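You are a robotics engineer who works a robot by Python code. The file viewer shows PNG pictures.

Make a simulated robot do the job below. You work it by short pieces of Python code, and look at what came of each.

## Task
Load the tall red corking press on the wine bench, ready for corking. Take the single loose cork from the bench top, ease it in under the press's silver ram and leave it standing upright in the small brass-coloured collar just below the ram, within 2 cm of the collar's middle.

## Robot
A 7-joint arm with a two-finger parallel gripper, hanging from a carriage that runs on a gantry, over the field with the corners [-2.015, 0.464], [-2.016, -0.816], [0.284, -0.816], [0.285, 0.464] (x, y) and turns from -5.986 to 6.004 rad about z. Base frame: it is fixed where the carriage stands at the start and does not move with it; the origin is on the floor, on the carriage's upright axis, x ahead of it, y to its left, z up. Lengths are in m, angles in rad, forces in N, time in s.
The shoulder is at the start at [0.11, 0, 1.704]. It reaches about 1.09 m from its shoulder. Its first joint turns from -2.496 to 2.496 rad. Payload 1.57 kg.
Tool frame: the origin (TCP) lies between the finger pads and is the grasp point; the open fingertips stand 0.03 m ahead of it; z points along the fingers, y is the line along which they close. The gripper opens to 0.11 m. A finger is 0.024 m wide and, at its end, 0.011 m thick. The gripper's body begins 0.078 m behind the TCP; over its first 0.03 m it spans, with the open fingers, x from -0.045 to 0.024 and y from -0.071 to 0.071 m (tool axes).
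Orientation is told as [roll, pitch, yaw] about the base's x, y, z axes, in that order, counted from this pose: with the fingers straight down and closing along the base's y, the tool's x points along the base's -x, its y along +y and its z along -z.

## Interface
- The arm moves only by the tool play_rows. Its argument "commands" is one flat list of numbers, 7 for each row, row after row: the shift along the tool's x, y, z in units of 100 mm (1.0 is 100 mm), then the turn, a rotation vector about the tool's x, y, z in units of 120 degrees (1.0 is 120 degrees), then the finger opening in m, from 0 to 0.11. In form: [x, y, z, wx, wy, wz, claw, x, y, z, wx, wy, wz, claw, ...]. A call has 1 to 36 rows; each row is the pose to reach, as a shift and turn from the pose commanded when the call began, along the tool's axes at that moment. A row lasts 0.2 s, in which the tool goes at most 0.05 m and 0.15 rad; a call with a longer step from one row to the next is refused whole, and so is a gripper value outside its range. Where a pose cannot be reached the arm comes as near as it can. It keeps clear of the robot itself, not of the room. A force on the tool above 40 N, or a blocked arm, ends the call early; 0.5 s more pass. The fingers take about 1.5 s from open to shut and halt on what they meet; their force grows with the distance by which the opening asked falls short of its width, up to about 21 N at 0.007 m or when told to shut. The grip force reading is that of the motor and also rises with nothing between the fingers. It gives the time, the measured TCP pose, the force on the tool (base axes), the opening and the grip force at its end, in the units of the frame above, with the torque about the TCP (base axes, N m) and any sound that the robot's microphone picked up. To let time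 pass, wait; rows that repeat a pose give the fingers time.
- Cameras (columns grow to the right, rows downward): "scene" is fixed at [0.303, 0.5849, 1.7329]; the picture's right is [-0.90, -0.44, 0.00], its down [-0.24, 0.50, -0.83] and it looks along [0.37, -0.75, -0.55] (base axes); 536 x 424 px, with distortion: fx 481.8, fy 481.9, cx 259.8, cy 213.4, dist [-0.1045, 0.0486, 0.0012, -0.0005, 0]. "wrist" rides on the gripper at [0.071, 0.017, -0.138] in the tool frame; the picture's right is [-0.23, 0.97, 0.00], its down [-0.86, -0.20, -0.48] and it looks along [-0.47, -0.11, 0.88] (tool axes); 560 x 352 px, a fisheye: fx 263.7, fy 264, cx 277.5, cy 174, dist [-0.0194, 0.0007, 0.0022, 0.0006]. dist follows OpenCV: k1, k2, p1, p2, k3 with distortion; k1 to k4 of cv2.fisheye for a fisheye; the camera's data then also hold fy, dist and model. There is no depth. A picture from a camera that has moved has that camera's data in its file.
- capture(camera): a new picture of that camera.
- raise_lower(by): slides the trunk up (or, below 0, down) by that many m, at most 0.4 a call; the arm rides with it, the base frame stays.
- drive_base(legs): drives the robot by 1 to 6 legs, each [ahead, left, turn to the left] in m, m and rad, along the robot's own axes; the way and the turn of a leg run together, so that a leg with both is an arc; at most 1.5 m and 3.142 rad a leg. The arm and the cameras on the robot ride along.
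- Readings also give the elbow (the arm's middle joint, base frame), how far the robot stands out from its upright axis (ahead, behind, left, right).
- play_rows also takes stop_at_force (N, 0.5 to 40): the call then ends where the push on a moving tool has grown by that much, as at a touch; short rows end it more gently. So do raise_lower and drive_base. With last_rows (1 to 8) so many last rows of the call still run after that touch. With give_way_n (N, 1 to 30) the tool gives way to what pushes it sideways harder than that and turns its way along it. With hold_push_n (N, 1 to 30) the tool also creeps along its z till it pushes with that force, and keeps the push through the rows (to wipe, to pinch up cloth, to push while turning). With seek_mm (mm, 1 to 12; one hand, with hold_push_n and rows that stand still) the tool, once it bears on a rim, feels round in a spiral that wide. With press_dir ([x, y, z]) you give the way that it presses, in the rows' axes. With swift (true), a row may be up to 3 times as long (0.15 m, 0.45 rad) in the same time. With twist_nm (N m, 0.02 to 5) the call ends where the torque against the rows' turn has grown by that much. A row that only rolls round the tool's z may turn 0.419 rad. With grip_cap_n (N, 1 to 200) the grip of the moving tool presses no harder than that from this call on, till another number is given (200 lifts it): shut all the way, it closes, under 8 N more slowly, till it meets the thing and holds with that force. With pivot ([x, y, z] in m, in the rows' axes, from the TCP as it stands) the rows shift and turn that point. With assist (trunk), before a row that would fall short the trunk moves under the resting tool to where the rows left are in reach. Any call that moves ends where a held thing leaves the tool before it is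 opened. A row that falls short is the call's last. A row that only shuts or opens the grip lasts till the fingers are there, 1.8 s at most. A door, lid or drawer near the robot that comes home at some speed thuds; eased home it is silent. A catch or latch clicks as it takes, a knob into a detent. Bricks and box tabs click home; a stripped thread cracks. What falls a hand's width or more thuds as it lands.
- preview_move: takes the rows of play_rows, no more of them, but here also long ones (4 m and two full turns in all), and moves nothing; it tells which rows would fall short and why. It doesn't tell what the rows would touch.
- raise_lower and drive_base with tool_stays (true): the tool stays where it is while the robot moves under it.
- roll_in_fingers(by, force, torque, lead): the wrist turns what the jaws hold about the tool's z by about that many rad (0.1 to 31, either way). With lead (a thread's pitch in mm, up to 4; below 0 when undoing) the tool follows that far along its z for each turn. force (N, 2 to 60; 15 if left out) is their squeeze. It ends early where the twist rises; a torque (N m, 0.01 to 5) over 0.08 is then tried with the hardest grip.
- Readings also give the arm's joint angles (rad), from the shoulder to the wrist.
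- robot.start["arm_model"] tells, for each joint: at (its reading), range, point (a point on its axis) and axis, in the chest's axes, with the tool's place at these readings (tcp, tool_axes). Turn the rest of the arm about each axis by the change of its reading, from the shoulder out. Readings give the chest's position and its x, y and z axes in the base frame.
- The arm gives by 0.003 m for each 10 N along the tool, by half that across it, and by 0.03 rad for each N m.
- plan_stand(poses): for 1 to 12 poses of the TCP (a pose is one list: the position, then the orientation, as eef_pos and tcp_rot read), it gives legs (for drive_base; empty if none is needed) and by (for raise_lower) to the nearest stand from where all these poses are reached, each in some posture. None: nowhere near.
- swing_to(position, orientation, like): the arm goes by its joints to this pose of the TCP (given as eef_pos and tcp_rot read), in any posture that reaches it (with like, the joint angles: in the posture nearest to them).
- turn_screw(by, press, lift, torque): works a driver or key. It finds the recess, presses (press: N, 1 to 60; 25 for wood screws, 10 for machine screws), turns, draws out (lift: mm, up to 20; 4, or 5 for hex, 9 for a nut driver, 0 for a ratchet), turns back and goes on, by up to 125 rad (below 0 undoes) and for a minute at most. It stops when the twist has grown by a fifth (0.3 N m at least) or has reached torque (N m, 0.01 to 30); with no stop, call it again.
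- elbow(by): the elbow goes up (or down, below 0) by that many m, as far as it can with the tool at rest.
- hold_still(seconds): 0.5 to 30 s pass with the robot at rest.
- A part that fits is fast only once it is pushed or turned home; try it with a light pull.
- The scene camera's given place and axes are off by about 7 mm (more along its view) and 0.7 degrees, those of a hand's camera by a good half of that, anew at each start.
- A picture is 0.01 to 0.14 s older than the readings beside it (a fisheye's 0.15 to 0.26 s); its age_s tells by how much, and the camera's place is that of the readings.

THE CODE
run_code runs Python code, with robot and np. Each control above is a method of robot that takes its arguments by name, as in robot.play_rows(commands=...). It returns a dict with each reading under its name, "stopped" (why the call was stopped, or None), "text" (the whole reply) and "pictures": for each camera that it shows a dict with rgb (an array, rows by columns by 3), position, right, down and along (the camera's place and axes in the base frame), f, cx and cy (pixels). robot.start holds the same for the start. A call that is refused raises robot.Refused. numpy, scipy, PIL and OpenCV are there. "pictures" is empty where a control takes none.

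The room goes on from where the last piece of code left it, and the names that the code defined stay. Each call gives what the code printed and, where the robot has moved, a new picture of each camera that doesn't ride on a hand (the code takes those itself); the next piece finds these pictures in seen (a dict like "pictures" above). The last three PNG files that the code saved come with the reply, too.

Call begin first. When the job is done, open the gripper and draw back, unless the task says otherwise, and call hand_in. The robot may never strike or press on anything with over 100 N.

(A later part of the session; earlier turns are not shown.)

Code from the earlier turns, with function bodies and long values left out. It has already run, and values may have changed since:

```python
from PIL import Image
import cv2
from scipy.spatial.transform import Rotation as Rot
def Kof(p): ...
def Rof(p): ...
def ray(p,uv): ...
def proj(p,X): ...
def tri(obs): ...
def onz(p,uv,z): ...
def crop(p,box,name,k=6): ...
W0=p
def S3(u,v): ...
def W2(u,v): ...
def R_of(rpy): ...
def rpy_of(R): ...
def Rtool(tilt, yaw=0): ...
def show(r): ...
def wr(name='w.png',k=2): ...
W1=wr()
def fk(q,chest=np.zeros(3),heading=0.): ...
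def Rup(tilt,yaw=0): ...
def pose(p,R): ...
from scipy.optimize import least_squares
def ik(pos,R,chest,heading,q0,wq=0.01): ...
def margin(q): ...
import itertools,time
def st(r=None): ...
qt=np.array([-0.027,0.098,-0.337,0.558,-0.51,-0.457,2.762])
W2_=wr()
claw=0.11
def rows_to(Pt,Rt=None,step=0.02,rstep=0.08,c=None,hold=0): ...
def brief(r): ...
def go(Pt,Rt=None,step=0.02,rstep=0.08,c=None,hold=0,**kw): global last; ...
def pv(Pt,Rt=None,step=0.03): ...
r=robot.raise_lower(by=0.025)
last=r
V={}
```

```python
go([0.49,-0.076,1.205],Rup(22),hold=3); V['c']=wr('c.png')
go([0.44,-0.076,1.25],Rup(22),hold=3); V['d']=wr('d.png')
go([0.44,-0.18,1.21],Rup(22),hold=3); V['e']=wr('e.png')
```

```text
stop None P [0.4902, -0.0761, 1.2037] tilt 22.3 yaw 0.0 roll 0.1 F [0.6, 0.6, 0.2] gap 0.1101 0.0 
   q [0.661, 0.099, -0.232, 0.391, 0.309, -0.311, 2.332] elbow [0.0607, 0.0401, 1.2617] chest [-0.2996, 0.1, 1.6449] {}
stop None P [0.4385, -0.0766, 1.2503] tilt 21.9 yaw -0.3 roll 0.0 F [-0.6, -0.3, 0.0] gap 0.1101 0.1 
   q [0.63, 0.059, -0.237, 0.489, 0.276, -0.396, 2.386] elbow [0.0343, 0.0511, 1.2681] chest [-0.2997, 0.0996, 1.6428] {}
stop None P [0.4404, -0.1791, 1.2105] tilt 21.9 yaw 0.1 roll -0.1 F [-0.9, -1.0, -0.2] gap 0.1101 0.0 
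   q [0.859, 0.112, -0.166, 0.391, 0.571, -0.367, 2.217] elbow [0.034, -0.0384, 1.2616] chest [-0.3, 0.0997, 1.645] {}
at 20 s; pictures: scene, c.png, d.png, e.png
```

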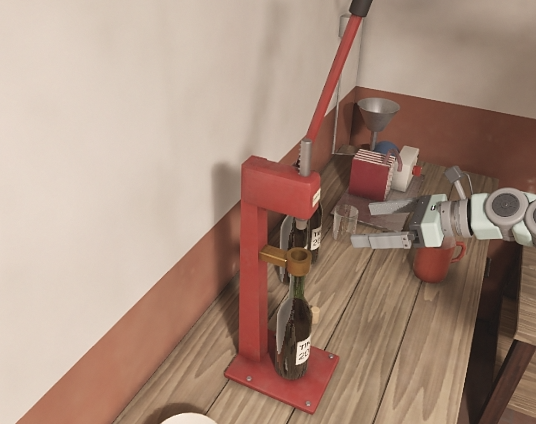

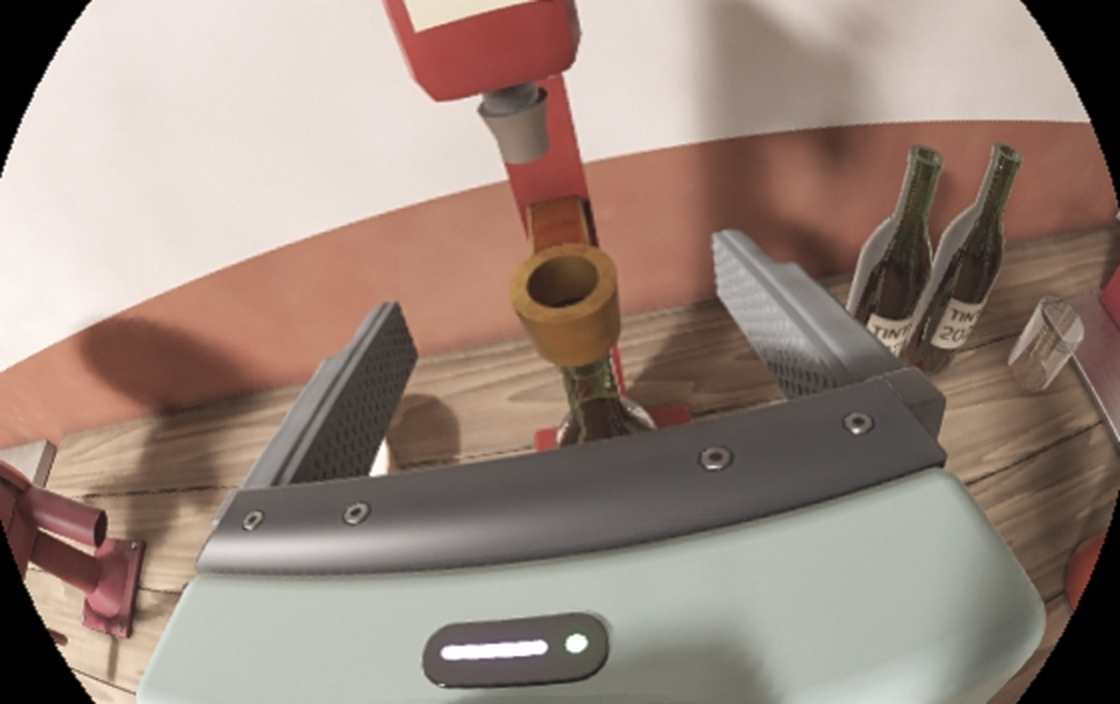

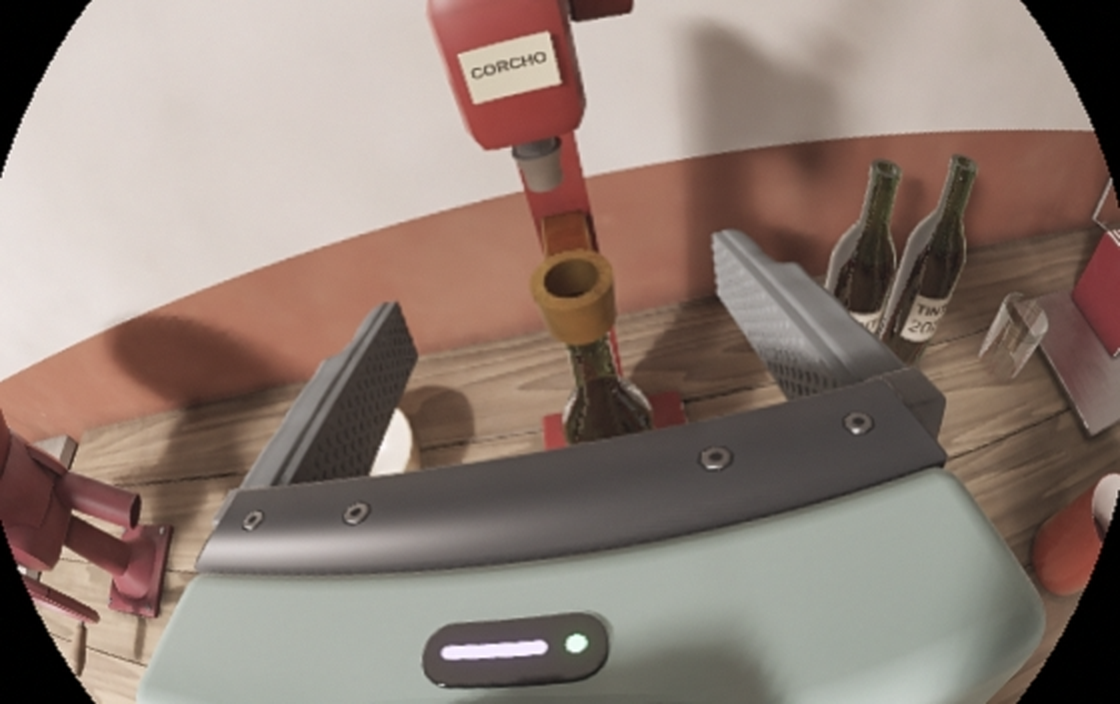

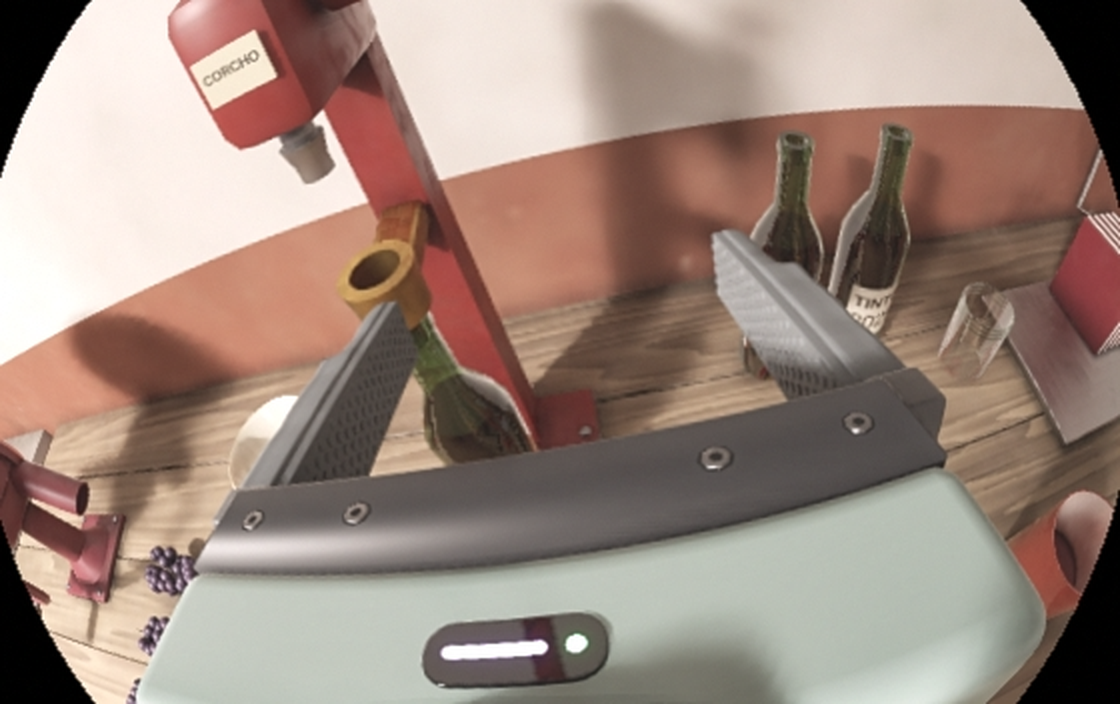

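```python
V['z']=W2_
cobs=dict(z=(811,27),a=(750,177),b=(554,217),c=(563,282),d=(571,278),e=(376,270))
C,e=tri([(V[k],W2(*uv)) for k,uv in cobs.items()]); print(C.tolist(),e)
from PIL import ImageDraw
def circ(c,r,n=72):
    a=np.linspace(0,2*np.pi,n); return np.array(c)+np.stack([r*np.cos(a),r*np.sin(a),0*a],1)
def tile(p,ctr,hw,hh,k,curves=(),gain=1.):
    x0,y0=int(ctr[0]-hw),int(ctr[1]-hh)
    im=Image.fromarray(np.clip(p['rgb']*gain,0,255).astype(np.uint8)).crop((x0,y0,x0+2*hw,y0+2*hh)).resize((2*hw*k,2*hh*k),Image.BICUBIC)
    d=ImageDraw.Draw(im)
    for cv in curves:
        uv=(proj(p,cv)-[x0,y0]+.5)*k-.5
        for u,v in uv: d.ellipse([u-1,v-1,u+1,v+1],fill=(0,255,255))
    d.text((2,2),f'{x0},{y0} k{k}',fill=(0,0,255))
    return im
def sheet(ims,name,cols=3):
    w,h=ims[0].size; rows=(len(ims)+cols-1)//cols; o=Image.new('RGB',(w*cols,h*rows))
    for i,im in enumerate(ims): o.paste(im,((i%cols)*w,(i//cols)*h))
    o.save(name)
sheet([tile(V[k],proj(V[k],C+[0,0,-0.008])[0],36,36,7,[circ(C,0.0145,36),circ(C,0.0225,36)],1.3) for k in 'zabcde'],'t.png')
sheet([tile(V[k],proj(V[k],C+[0,0,0.075])[0],36,36,7,[circ(C+[0,0,0.063],0.009,24)]) for k in 'abcde'],'u.png')
```

```text
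[0.554, -0.0788, 1.1675] [0.0023, 0.0021, 0.0008, 0.0017, 0.0012, 0.0019]
at 20 s; pictures: t.png, u.png
```

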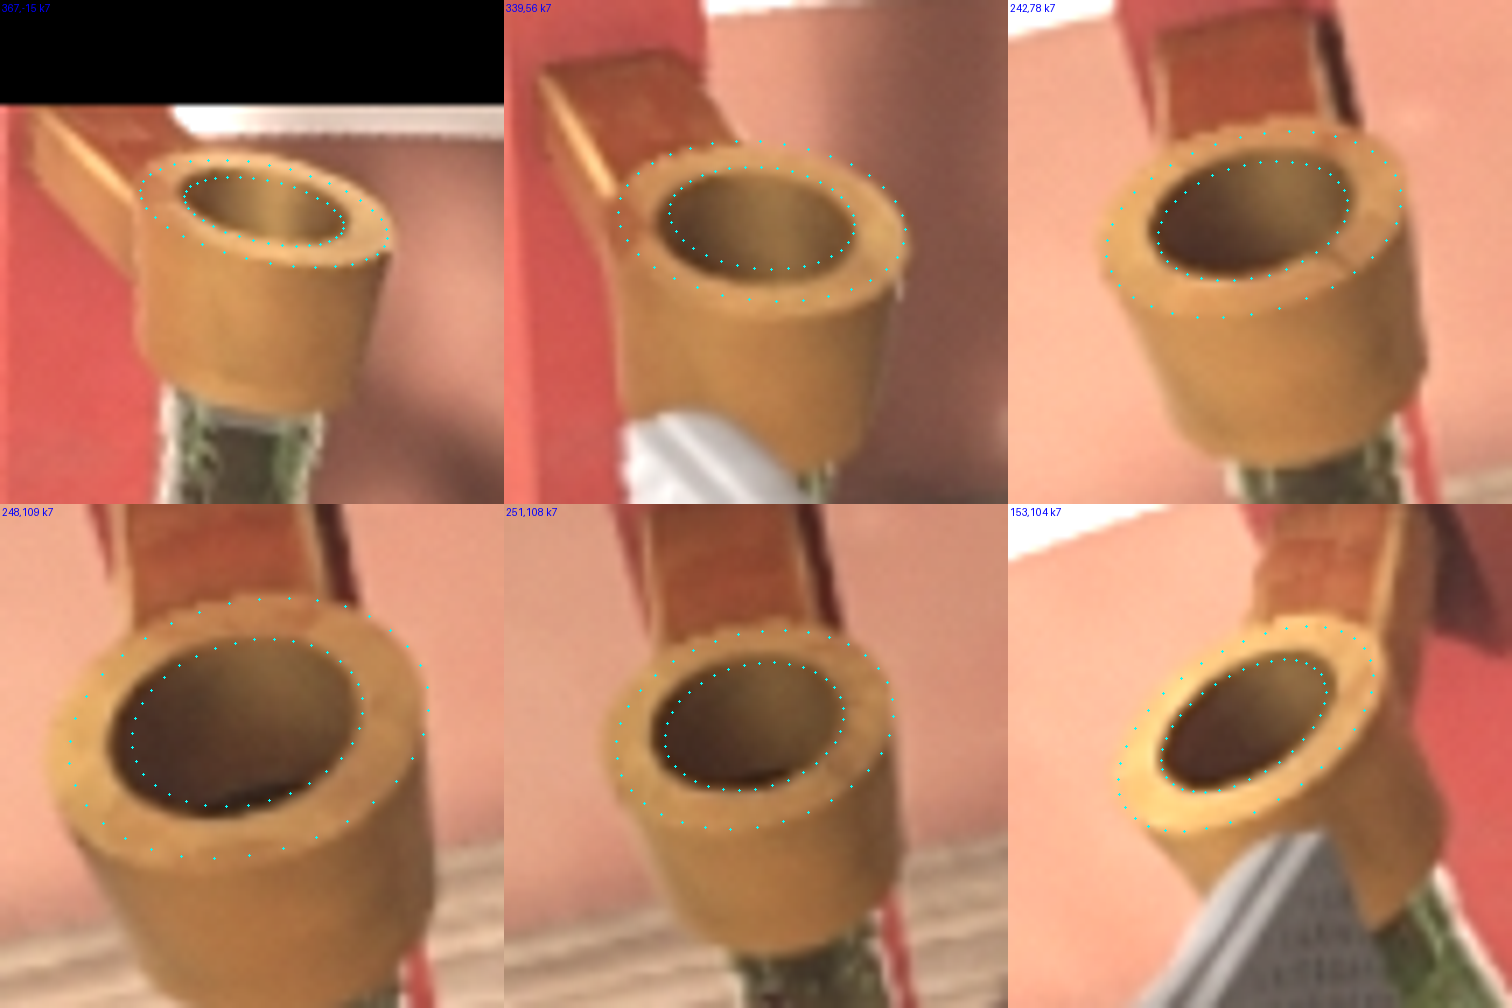

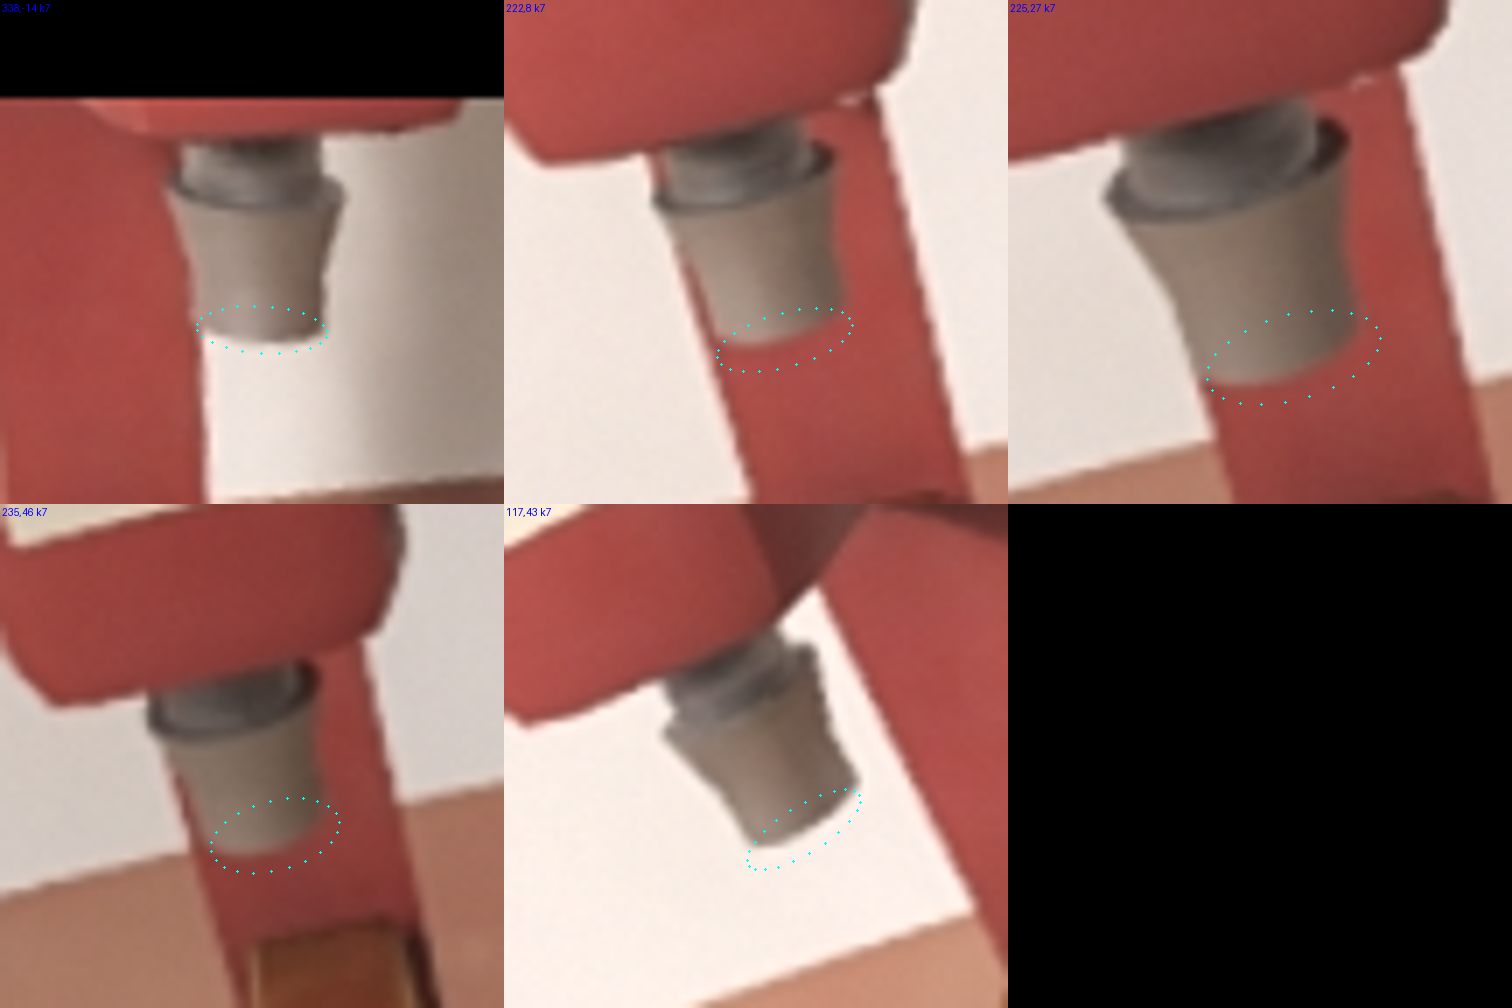

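```python
go([0.42,-0.235,1.19],Rup(25),hold=1)
r=robot.raise_lower(by=-0.2,stop_at_force=10); last=r; brief(r)
V['f']=wr('f.png')
```

```text
stop None P [0.4208, -0.235, 1.1884] tilt 25.1 yaw 0.4 roll -0.0 F [0.5, 0.7, -0.1] gap 0.1101 0.1 
   q [0.953, 0.14, -0.134, 0.354, 0.653, -0.379, 2.149] elbow [0.0249, -0.087, 1.2658] chest [-0.3, 0.0997, 1.645] {}
stop None P [0.4196, -0.2344, 0.9906] tilt 25.1 yaw 0.1 roll 0.1 F [0.0, 0.4, 0.1] gap 0.1101 0.0 
   q [0.941, 0.141, -0.126, 0.356, 0.665, -0.377, 2.155] elbow [0.0199, -0.0832, 1.0671] chest [-0.299, 0.0997, 1.4457] {}
at 34 s; pictures: scene, f.png
```

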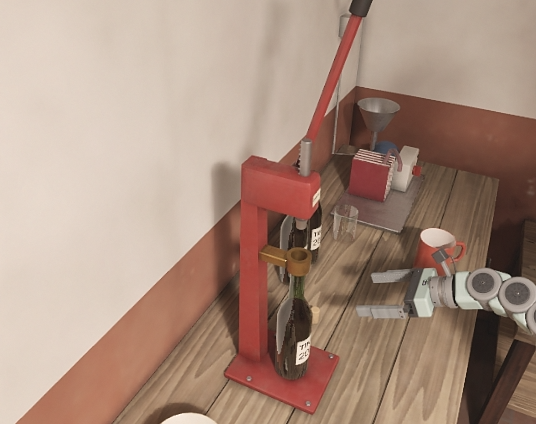

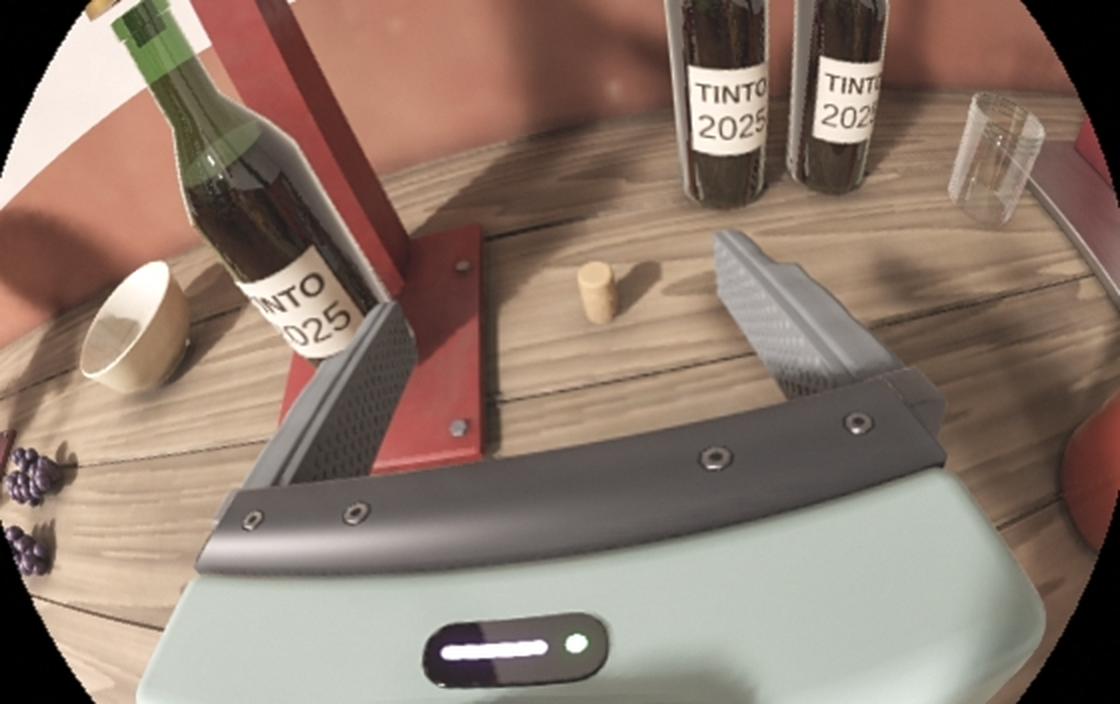

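```python
go([0.46,-0.31,0.94],Rup(25),hold=3); V['g']=wr('g.png')
go([0.48,-0.24,0.92],Rup(25),hold=3); V['h']=wr('h.png')
```

```text
stop None P [0.4623, -0.3108, 0.9404] tilt 25.0 yaw 0.2 roll 0.1 F [-0.4, -0.1, -0.1] gap 0.1101 0.0 
   q [1.061, 0.276, -0.14, 0.126, 0.977, -0.264, 1.696] elbow [0.0538, -0.1751, 1.1116] chest [-0.299, 0.0997, 1.4458] {}
stop None P [0.4786, -0.2406, 0.9178] tilt 24.8 yaw -0.1 roll -0.2 F [0.0, -0.7, 0.7] gap 0.1101 0.1 
   q [0.99, 0.218, -0.169, 0.18, 0.833, -0.248, 1.82] elbow [0.0614, -0.1107, 1.0778] chest [-0.299, 0.0997, 1.4458] {}
at 38 s; pictures: scene, g.png, h.png
```

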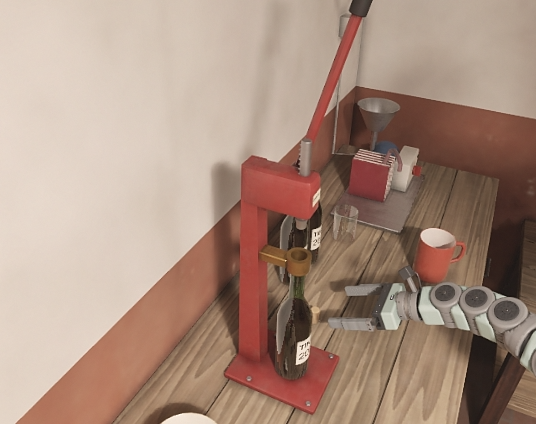

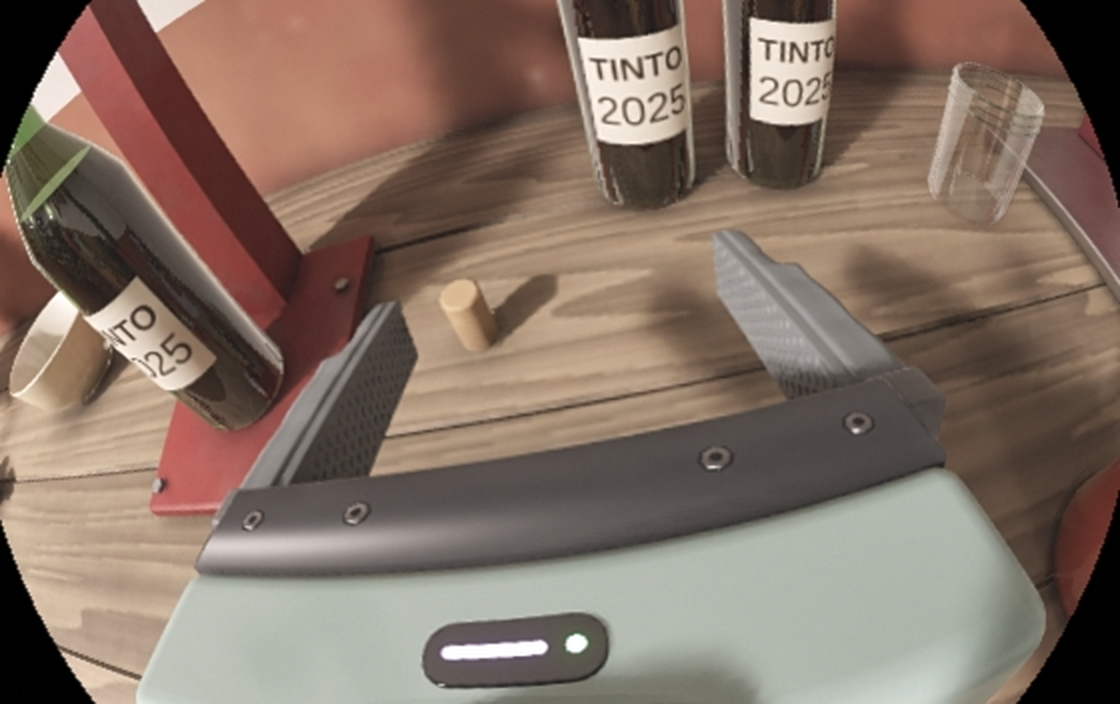

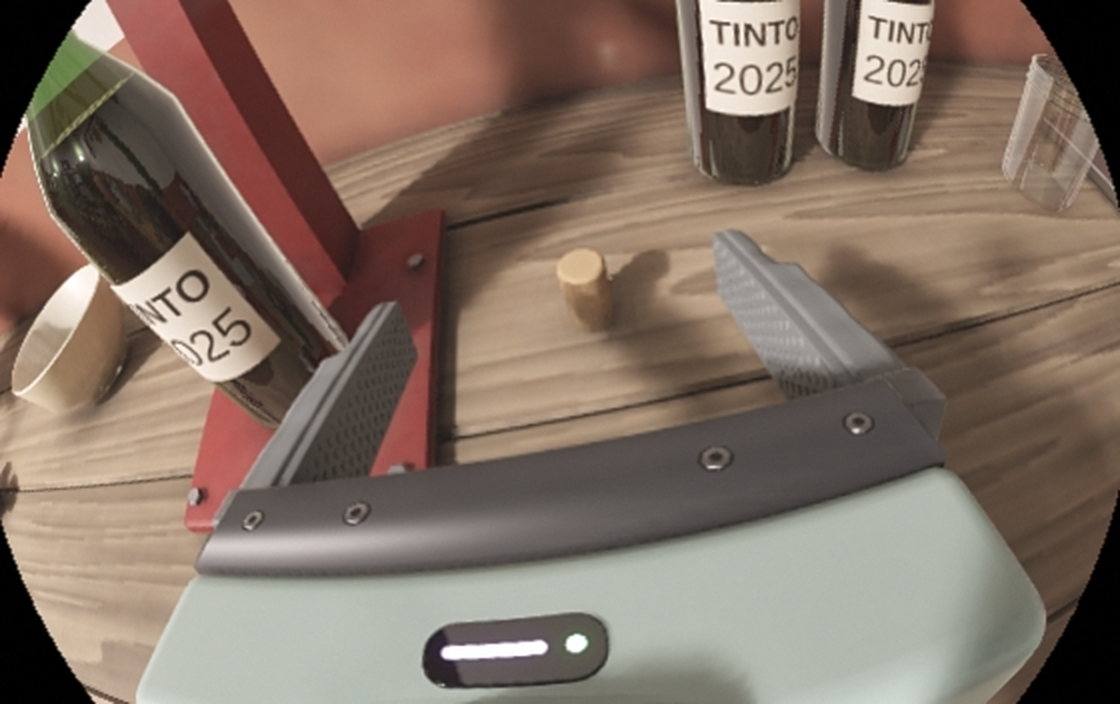

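```python
kobs=dict(f=(595,274),g=(459,295),h=(581,266),z=(894,271))
K,e=tri([(V[k],W2(*uv)) for k,uv in kobs.items()]); print(K.tolist(),e)
K,e=tri([(V[k],W2(*uv)) for k,uv in kobs.items() if k!='z']); print(K.tolist(),e)
sheet([tile(V[k],proj(V[k],K+[0,0,-0.02])[0],28,28,9,[circ(K,0.012,24),circ(K-[0,0,0.044],0.012,24)],1.2) for k in 'fgh'],'t.png')
P,R,q,ch,h=st()
p=V['h']
print('cam in tool',R.T@(p['position']-P), R.T@Rof(p))
def fing(P,R,g):
    out=[]
    for sy in (-1,1):
        for x in (-0.012,0.012):
            out.append(np.array([[x,sy*g/2,z] for z in np.arange(-0.03,0.0301,0.005)])@R.T+P)
    return out
sheet([tile(p,(185,185),50,50,7,fing(P,R,0.11),1.3),tile(p,(380,150),50,50,7,fing(P,R,0.11),1.3)],'u.png',2)
```

```text
[0.569, -0.2499, 0.8619] [0.0003, 0.0003, 0.0007, 0.0005]
[0.5686, -0.2499, 0.8621] [0.0003, 0.0004, 0.0005]
cam in tool [ 0.074  0.017 -0.137] [[-0.226 -0.855 -0.467]
 [ 0.974 -0.199 -0.108]
 [-0.001 -0.479  0.878]]
at 38 s; pictures: t.png, u.png
```

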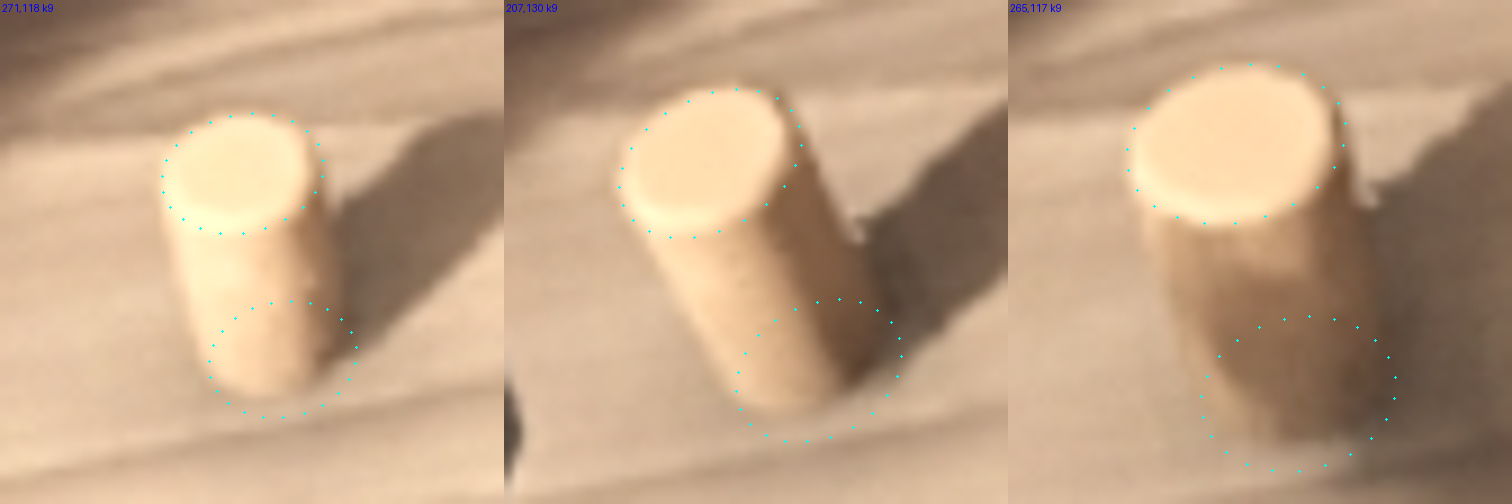

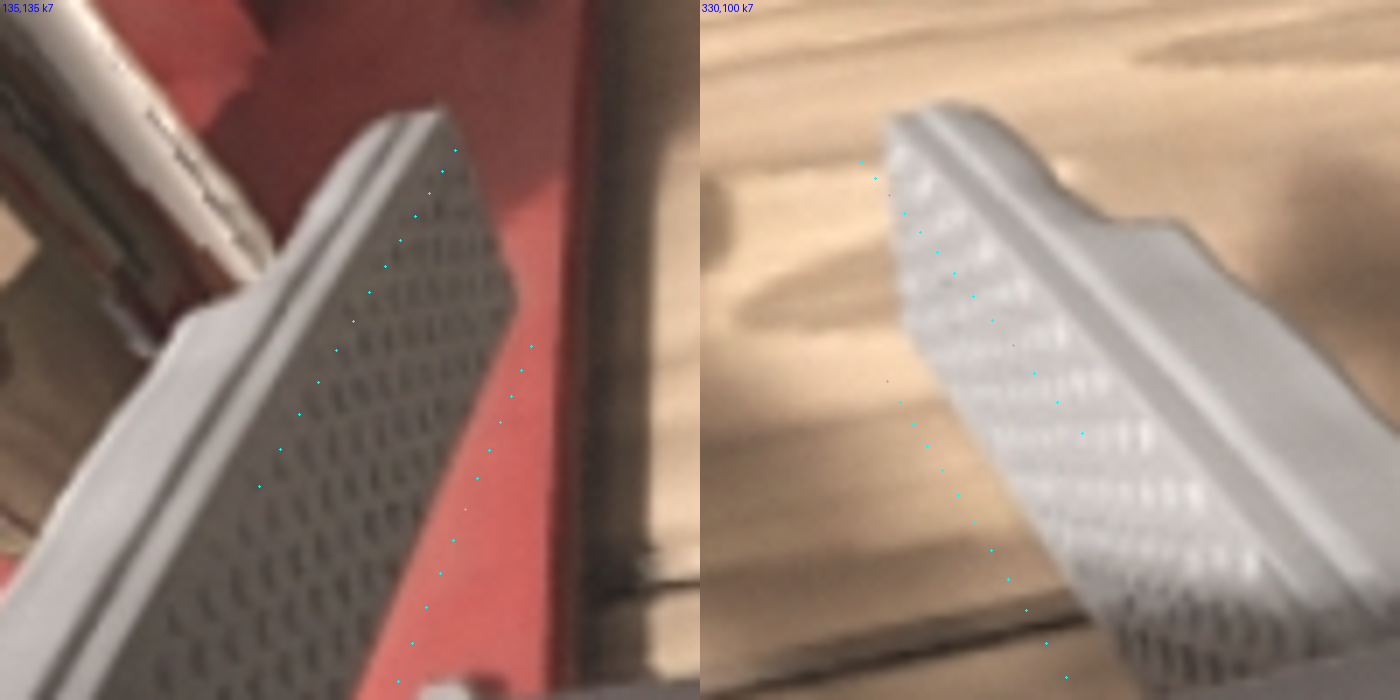

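```python
r=robot.hold_still(seconds=0.5); last=r; brief(r)
V['h2']=wr('h.png')
P,R,q,ch,h=st(); p=V['h2']
print('cam in tool',(R.T@(p['position']-P)).round(4).tolist(), R.T@Rof(p), V['h']['position'].tolist(), p['position'].tolist())
V['0']=W0;V['1']=W1
mask=np.full((352,560),255,np.uint8)
cv2.fillPoly(mask,[np.array([(60,352),(92,280),(100,245),(155,175),(190,143),(205,146),(215,180),(195,230),(385,192),(350,150),(350,110),(370,108),(405,128),(455,180),(478,195),(480,232),(530,300),(525,352)])],0)
yy,xx=np.mgrid[:352,:560]; mask[np.hypot(xx-277.5,yy-174)>272]=0
sift=cv2.SIFT_create(contrastThreshold=0.015)
def feats(p):
    g=cv2.resize(cv2.cvtColor(p['rgb'],cv2.COLOR_RGB2GRAY),None,fx=2,fy=2,interpolation=cv2.INTER_CUBIC)
    kp,de=sift.detectAndCompute(g,cv2.resize(mask,None,fx=2,fy=2,interpolation=cv2.INTER_NEAREST))
    return np.array([((k.pt[0]-.25+.5)/2-.5,(k.pt[1]-.25+.5)/2-.5) for k in kp]),de
keys=list('01zabcdefgh')
F={k:feats(V[k]) for k in keys}
def camrays(p,uv):
    uv=np.atleast_2d(uv); x=(uv[:,0]-p['cx'])/p['f']; y=(uv[:,1]-p['cy'])/p['fy']; td=np.hypot(x,y); th=td.copy(); k=p['dist']
    for _ in range(20): th=td/(1+k[0]*th**2+k[1]*th**4+k[2]*th**6+k[3]*th**8)
    return np.stack([np.sin(th)*x/td,np.sin(th)*y/td,np.cos(th)],1)
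M=[]
bf=cv2.BFMatcher()
for a,b in itertools.combinations(keys,2):
    ms=[m for m,n in bf.knnMatch(F[a][1],F[b][1],k=2) if m.distance<0.72*n.distance]
    if len(ms)<4: continue
    ra=camrays(V[a],F[a][0][[m.queryIdx for m in ms]]); rb=camrays(V[b],F[b][0][[m.trainIdx for m in ms]])
    da=ra@Rof(V[a]).T; db=rb@Rof(V[b]).T; t=V[b]['position']-V[a]['position']; t=t/np.linalg.norm(t)
    n=np.cross(t,da); n/=np.linalg.norm(n,axis=1)[:,None]; e=np.sum(n*db,1)
    ok=(np.abs(e)<0.025)&(db@t<da@t)
    if ok.sum()>=5: M.append((a,b,ra[ok],rb[ok])); print(a,b,ok.sum(),round(float(np.median(np.abs(e[ok]))*264),2),end=' | ')
```

```text
stop None P [0.4785, -0.2407, 0.9177] tilt 24.8 yaw 0.0 roll -0.2 F [-1.0, 0.2, -0.3] gap 0.1101 0.1 
   q [0.99, 0.218, -0.169, 0.18, 0.833, -0.248, 1.819] elbow [0.0614, -0.1107, 1.0778] chest [-0.299, 0.0997, 1.4458] {}
cam in tool [0.074, 0.0166, -0.1373] [[-0.227 -0.855 -0.467]
 [ 0.974 -0.2   -0.106]
 [-0.003 -0.479  0.878]] [0.385, -0.2575, 1.0425] [0.3849, -0.2577, 1.0424]
0 1 24 0.38 | 0 z 14 2.11 | 0 a 11 0.94 | 0 b 15 3.31 | 0 c 10 2.08 | 0 d 16 2.57 | 0 e 10 2.96 | 0 f 5 2.7 | 1 z 47 2.6 | 1 a 22 1.21 | 1 b 31 2.54 | 1 c 16 1.67 | 1 d 27 2.41 | 1 e 17 1.5 | 1 f 9 3.55 | z a 114 0.6 | z b 56 0.23 | z c 48 0.54 | z d 49 0.38 | z e 29 0.48 | z f 19 0.46 | z g 9 1.58 | z h 8 0.8 | a b 114 1.01 | a c 69 0.29 | a d 103 0.45 | a e 37 1.06 | b c 170 1.51 | b d 225 0.66 | b e 92 0.32 | b f 9 0.92 | c d 175 0.67 | c e 91 1.06 | c f 9 1.92 | d e 108 0.47 | d f 11 1.25 | d g 6 2.26 | e f 19 1.02 | e h 11 0.79 | f g 242 0.61 | f h 183 0.43 | g h 238 0.7 |
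at 38 s; pictures: scene, h.png
```

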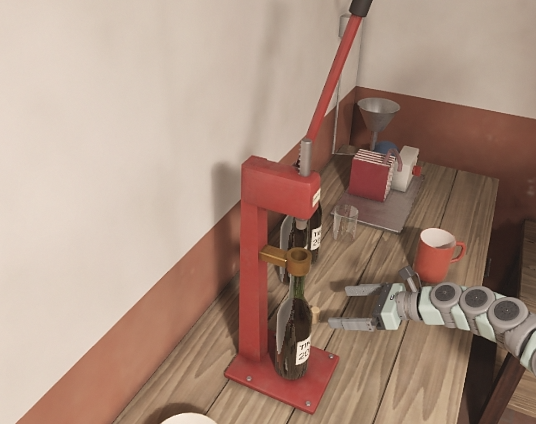

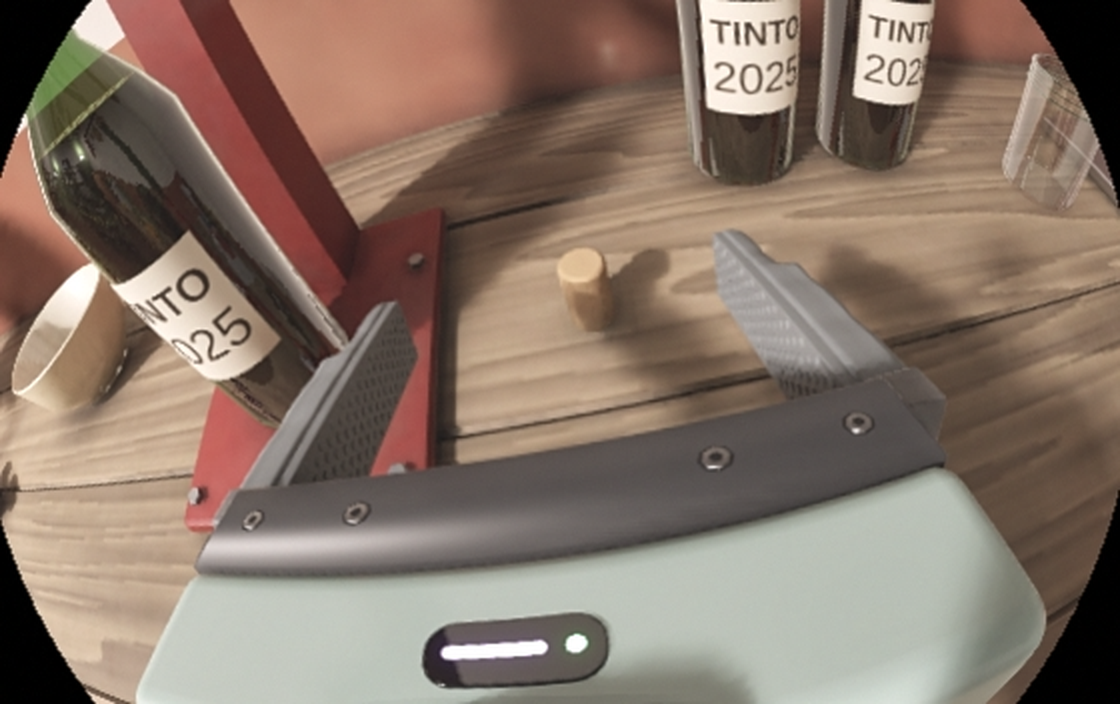

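```python
Pread=dict(z=([0.3598,0.1,1.18],30,0),a=([0.4282,0.0306,1.2085],21.9,.3),b=([0.4313,-0.0771,1.2125],21.9,-.1),c=([0.4902,-0.0761,1.2037],22.3,0),d=([0.4385,-0.0766,1.2503],21.9,-.3),e=([0.4404,-0.1791,1.2105],21.9,.1),f=([0.4196,-0.2344,0.9906],25.1,.1),g=([0.4623,-0.3108,0.9404],25,.2),h=([0.4786,-0.2406,0.9178],24.8,-.1))
cs=[];Rs=[]
for k,(P_,t_,y_) in Pread.items():
    R_=Rup(t_,y_); c_=R_.T@(V[k]['position']-P_); cs.append(c_); Rs.append(R_.T@Rof(V[k])); print(k,(c_*1000).round(1),end='; ')
c_nom=np.array([0.071,0.017,-0.138]); R_nom=Rot.from_matrix(np.array(Rs)).mean().as_matrix()
print('\nmean',np.mean(cs,0)*1000,R_nom)
fpts=np.array([[0.012,-0.055,0.03],[-0.012,-0.055,0.03],[0.012,0.055,0.03],[-0.012,0.055,0.03]])
fuv=np.array([[198.1,150.0],[208.6,177.4],[356.1,116.7],[359.0,147.4]]); fr=camrays(V['h'],fuv)
RV={k:Rof(V[k]) for k in keys}
def poses(x):
    dR=Rot.from_rotvec(x[:3]).as_matrix(); out={}
    for i,k in enumerate(keys):
        e=x[6+6*i:12+6*i]
        out[k]=(V[k]['position']+RV[k]@x[3:6]+e[3:],Rot.from_rotvec(e[:3]).as_matrix()@RV[k]@dR)
    return out
def resid(x,wf):
    ps=poses(x); out=[]
    for a,b,ra,rb in M:
        da=ra@ps[a][1].T; db=rb@ps[b][1].T; t=ps[b][0]-ps[a][0]; t=t/np.linalg.norm(t)
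        na=np.cross(t,da); nb=np.cross(t,db); e=np.sum(na*db,1)/np.sqrt(np.sum(na**2,1)+np.sum(nb**2,1))*264/0.3
        out.append(np.sign(e)*np.sqrt(np.log1p(e**2)))
    out.append(x[:3]/0.006); out.append(x[3:6]/0.004)
    out.append(x[6:]/np.tile([0.002]*3+[0.001]*3,len(keys)))
    d=(fpts-(c_nom+R_nom@x[3:6]))@(R_nom@Rot.from_rotvec(x[:3]).as_matrix()); d/=np.linalg.norm(d,axis=1)[:,None]
    out.append(((d-fr)*264*wf).ravel())
    return np.concatenate(out)
sol={}
for wf in (0,1.2):
    o=least_squares(resid,np.zeros(6+6*len(keys)),args=(wf,),x_scale=0.002,max_nfev=25); sol[wf]=o.x
    cov=np.linalg.inv(o.jac.T@o.jac)
    print(wf,'rot deg',np.degrees(o.x[:3]),'t(tool) mm',R_nom@o.x[3:6]*1000,'sd',np.degrees(np.sqrt(np.diag(cov)[:3])),np.sqrt(np.diag(cov)[3:6])*1000,'cost',o.cost)
    print(' fing res px',resid(o.x,1)[-12:].round(1))
print((o.x[6:].reshape(-1,6)*1000).round(1))
```

```text
z [  71.    16.9 -138. ]; a [  72.4   18.4 -138.1]; b [  70.9   17.7 -138.5]; c [  71.7   16.5 -139.1]; d [  71.4   16.5 -136.7]; e [  70.9   18.  -136.6]; f [  71.6   17.9 -136.5]; g [  71.5   16.7 -137.8]; h [  74.    17.1 -137.2]; 
mean [  71.687   17.297 -137.609] [[-0.227 -0.855 -0.467]
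 [ 0.974 -0.199 -0.109]
 [ 0.    -0.479  0.878]]
0 rot deg [-0.364  0.136 -0.452] t(tool) mm [ 1.653 -0.692  0.378] sd [0.062 0.054 0.137] [0.909 0.804 3.598] cost 1231.8471203050879
 fing res px [ 1.4  1.9  0.6  1.6  2.7  0.4 -2.8  2.9  1.5 -2.4  3.7  1.1]
1.2 rot deg [-0.328  0.155 -0.307] t(tool) mm [-1.89  -1.895  3.972] sd [0.059 0.054 0.106] [0.344 0.345 0.923] cost 1236.7930516854399
 fing res px [-0.2 -0.5 -0.1  0.4  1.2  0.1 -0.7 -0.7  0.1 -0.1  1.   0.1]
[[ 0.9  1.1  1.8 -0.4  0.1  0.6]
 [-1.2  0.3 -2.1 -1.4  0.6  0.6]
 [ 0.6  2.5  0.3  0.6 -0.2  0.2]
 [-2.8  0.5 -2.9  1.7 -0.7  0.4]
 [ 1.7  1.1  0.4  0.5  0.4 -1.1]
 [-2.1 -2.1 -0.4  0.7 -0.6 -1. ]
 [ 0.2 -1.  -0.1 -0.8 -0.7 -0.4]
 [ 1.  -1.  -0.6 -0.6  0.7  0.2]
 [ 0.8  0.9  1.6 -0.  -0.7  0.6]
 [ 0.1  1.   1.   0.5  0.5 -0.4]
 [-0.6 -1.3 -0.2 -0.8  0.6  0.2]]
at 38 s; pictures: none, as the robot has not moved
```

```python
xs=sol[1.2]; dRc=Rot.from_rotvec(xs[:3]).as_matrix()
def setpose(p,pos,Rc):
    q_=dict(p); q_['position']=pos; q_['right'],q_['down'],q_['along']=Rc.T; return q_
def fix(p): return setpose(p,p['position']+Rof(p)@xs[3:6],Rof(p)@dRc)
ps=poses(xs); U={k:setpose(V[k],*ps[k]) for k in keys}
camT=setpose(V['h'],c_nom+R_nom@xs[3:6],R_nom@dRc)  # camera in tool frame
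def T(x0,y0,k,u,v,ox=0,oy=0): return (x0+(u-ox+.5)/k-.5,y0+(v-oy+.5)/k-.5)
cobs2=dict(z=T(307,-15,7,265,205),a=T(339,56,7,755,228,504),b=T(242,78,7,1250,214,1008),c=T(248,109,7,236,728,0,504),d=T(251,108,7,747,721,504,504),e=T(153,104,7,1248,720,1008,504))
C,e=tri([(U[k],uv) for k,uv in cobs2.items()]); print('collar',C.tolist(),e)
kobs2=dict(f=T(271,118,9,240,172),g=T(207,130,9,706,162,504),h=T(265,117,9,1234,145,1008))
K,e=tri([(U[k],uv) for k,uv in kobs2.items()]); print('cork top',K.tolist(),e)
# bench plane from matches
zs=[]
for a,b,ra,rb in M:
    if a in 'fgh' and b in 'fgh':
        for u,v in zip(ra,rb):
            da=ps[a][1]@u; db=ps[b][1]@v; A=np.stack([da,-db],1); l=np.linalg.lstsq(A,ps[b][0]-ps[a][0],rcond=None)[0]; X=ps[a][0]+l[0]*da
            if abs(X[0]-0.55)<0.12 and -0.36<X[1]<-0.18 and 0.8<X[2]<0.85: zs.append(X)
zs=np.array(zs); print('bench',len(zs),np.percentile(zs[:,2],[25,50,75]).round(4).tolist())
zb=np.median(zs[:,2])
sheet([tile(U[k],proj(U[k],K+[0,0,-0.02])[0],28,28,9,[circ(K,0.012,24),circ([K[0],K[1],zb],0.0105,24)],1.1) for k in 'fgh'],'t.png')
sheet([tile(U[k],proj(U[k],C+[0,0,0.03])[0],45,75,5,[circ(C,0.0155,24),circ(C+[0,0,0.064],0.008,16),circ(C-[0,0,0.032],0.0225,24)],1.1) for k in 'ace'],'u.png')
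```

```text
collar [0.5938, -0.0637, 1.1362] [0.0533, 0.0268, 0.0096, 0.0122, 0.0124, 0.0066]
cork top [0.5685, -0.2478, 0.8589] [0.0003, 0.0003, 0.0003]
bench 42 [0.8177, 0.8213, 0.8265]
at 38 s; pictures: t.png, u.png
```

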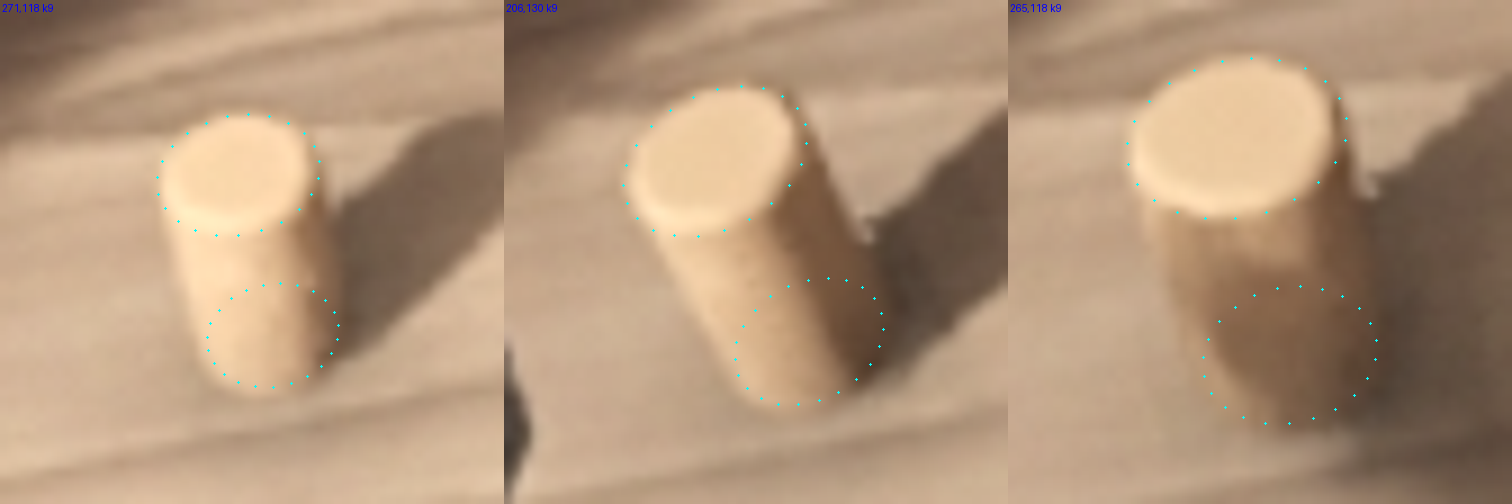

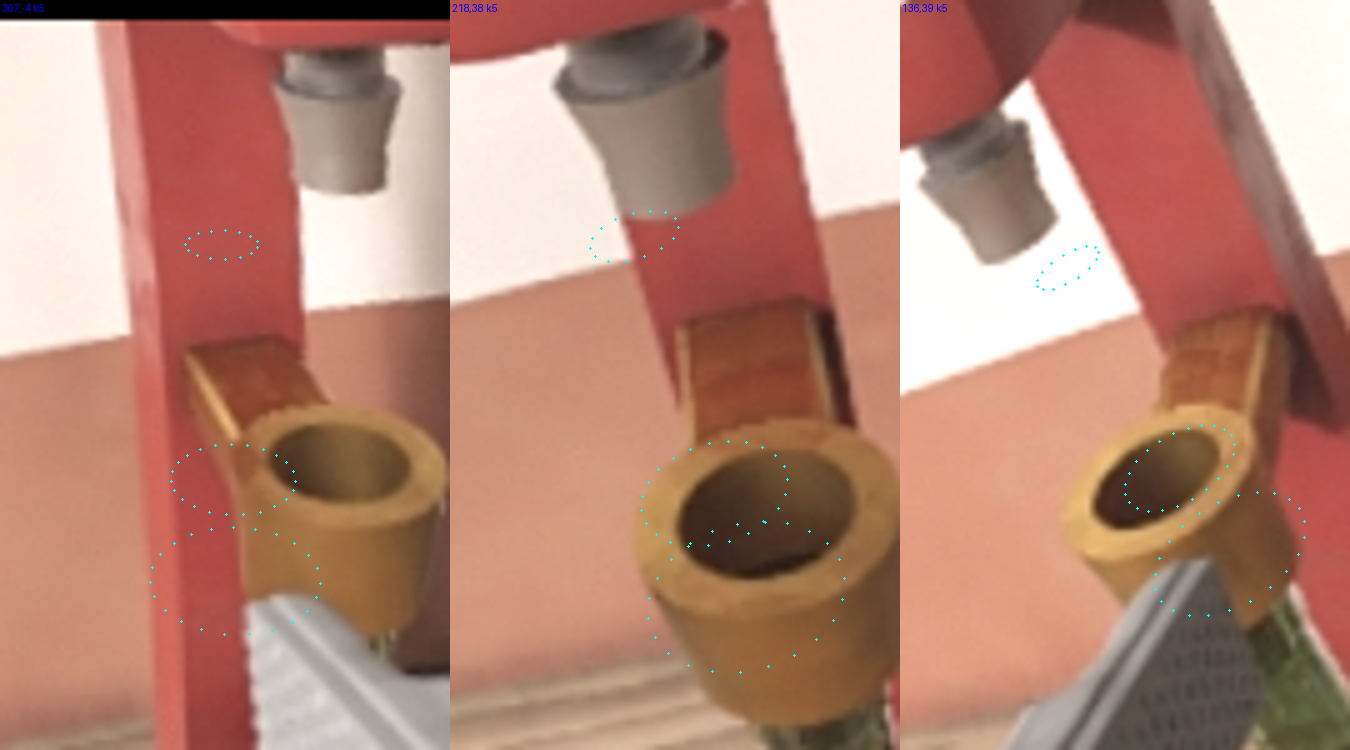

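```python
print(cobs2['z'],W2(*cobs['z']))
cobs2['z']=T(367,-15,7,265,205)
C,e=tri([(U[k],uv) for k,uv in cobs2.items()]); print('collar',C.tolist(),e)
sheet([tile(U[k],proj(U[k],C+[0,0,0.03])[0],45,75,5,[circ(C,0.0155,24),circ(C+[0,0,0.064],0.008,16),circ(C-[0,0,0.032],0.0225,24)],1.1) for k in 'ace'],'u.png')
print('head corners',tri([(U['c'],W2(437,101)),(U['d'],W2(485,149)),(U['b'],W2(455,63)),(U['e'],W2(239,148))]))
```

```text
(344.42857142857144, 13.857142857142858) (405.25, 13.25)
collar [0.5561, -0.0766, 1.1631] [0.0008, 0.0003, 0.0006, 0.0004, 0.0002, 0.0004]
head corners (array([ 0.538, -0.057,  1.263]), [0.0002, 0.0003, 0.0004, 0.0005])
at 38 s; pictures: u.png
```

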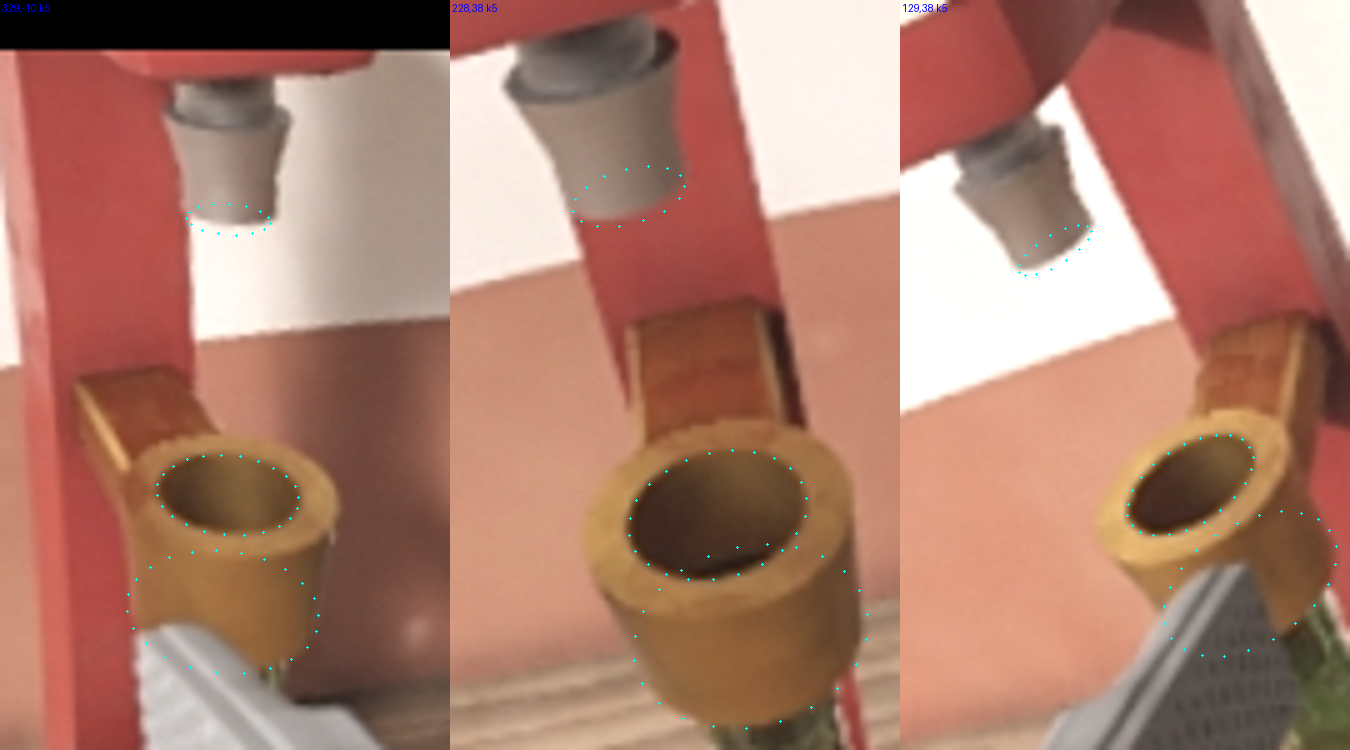

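```python
TILT=22; RG=Rup(TILT)
corner=RG@np.array([-0.012,0,0.03])
G=K+np.array([0.007,0,-0.015])-corner; print('G',G.tolist())
claw=0.06
pv(G,RG)
go(G+[-0.035,0,0.012],RG,step=0.012,hold=4)
V['i']=wr('i.png',2); U['i']=fix(V['i'])
P,R,q,ch,h=st()
sheet([tile(U['i'],(280,150),90,70,6,[circ(K,0.012,24),circ([K[0],K[1],0.82],0.0105,24)]+fing(P,R,last['finger_gap']),1.1)],'t.png',1)
```

```text
G [0.5521797634839873, -0.2478, 0.8662644040572788]
would fall short: row 3, 4 (row 3: the arm can't take that pose from this posture; short by 0.022 m and 0.017 rad; the last pose is in reach with the trunk moved by -0.1 m; with assist the robot looks for a place from which the rows are in reach)
stop None P [0.5104, -0.2455, 0.8873] tilt 22.9 yaw -0.3 roll 0.2 F [-0.3, -0.2, 1.3] gap 0.0599 0.0 
   q [0.66, 0.342, 0.017, -0.026, 1.796, -0.215, 1.004] elbow [0.1162, -0.1451, 1.1231] chest [-0.2989, 0.0997, 1.4458] {}
at 40 s; pictures: scene, i.png, t.png
```

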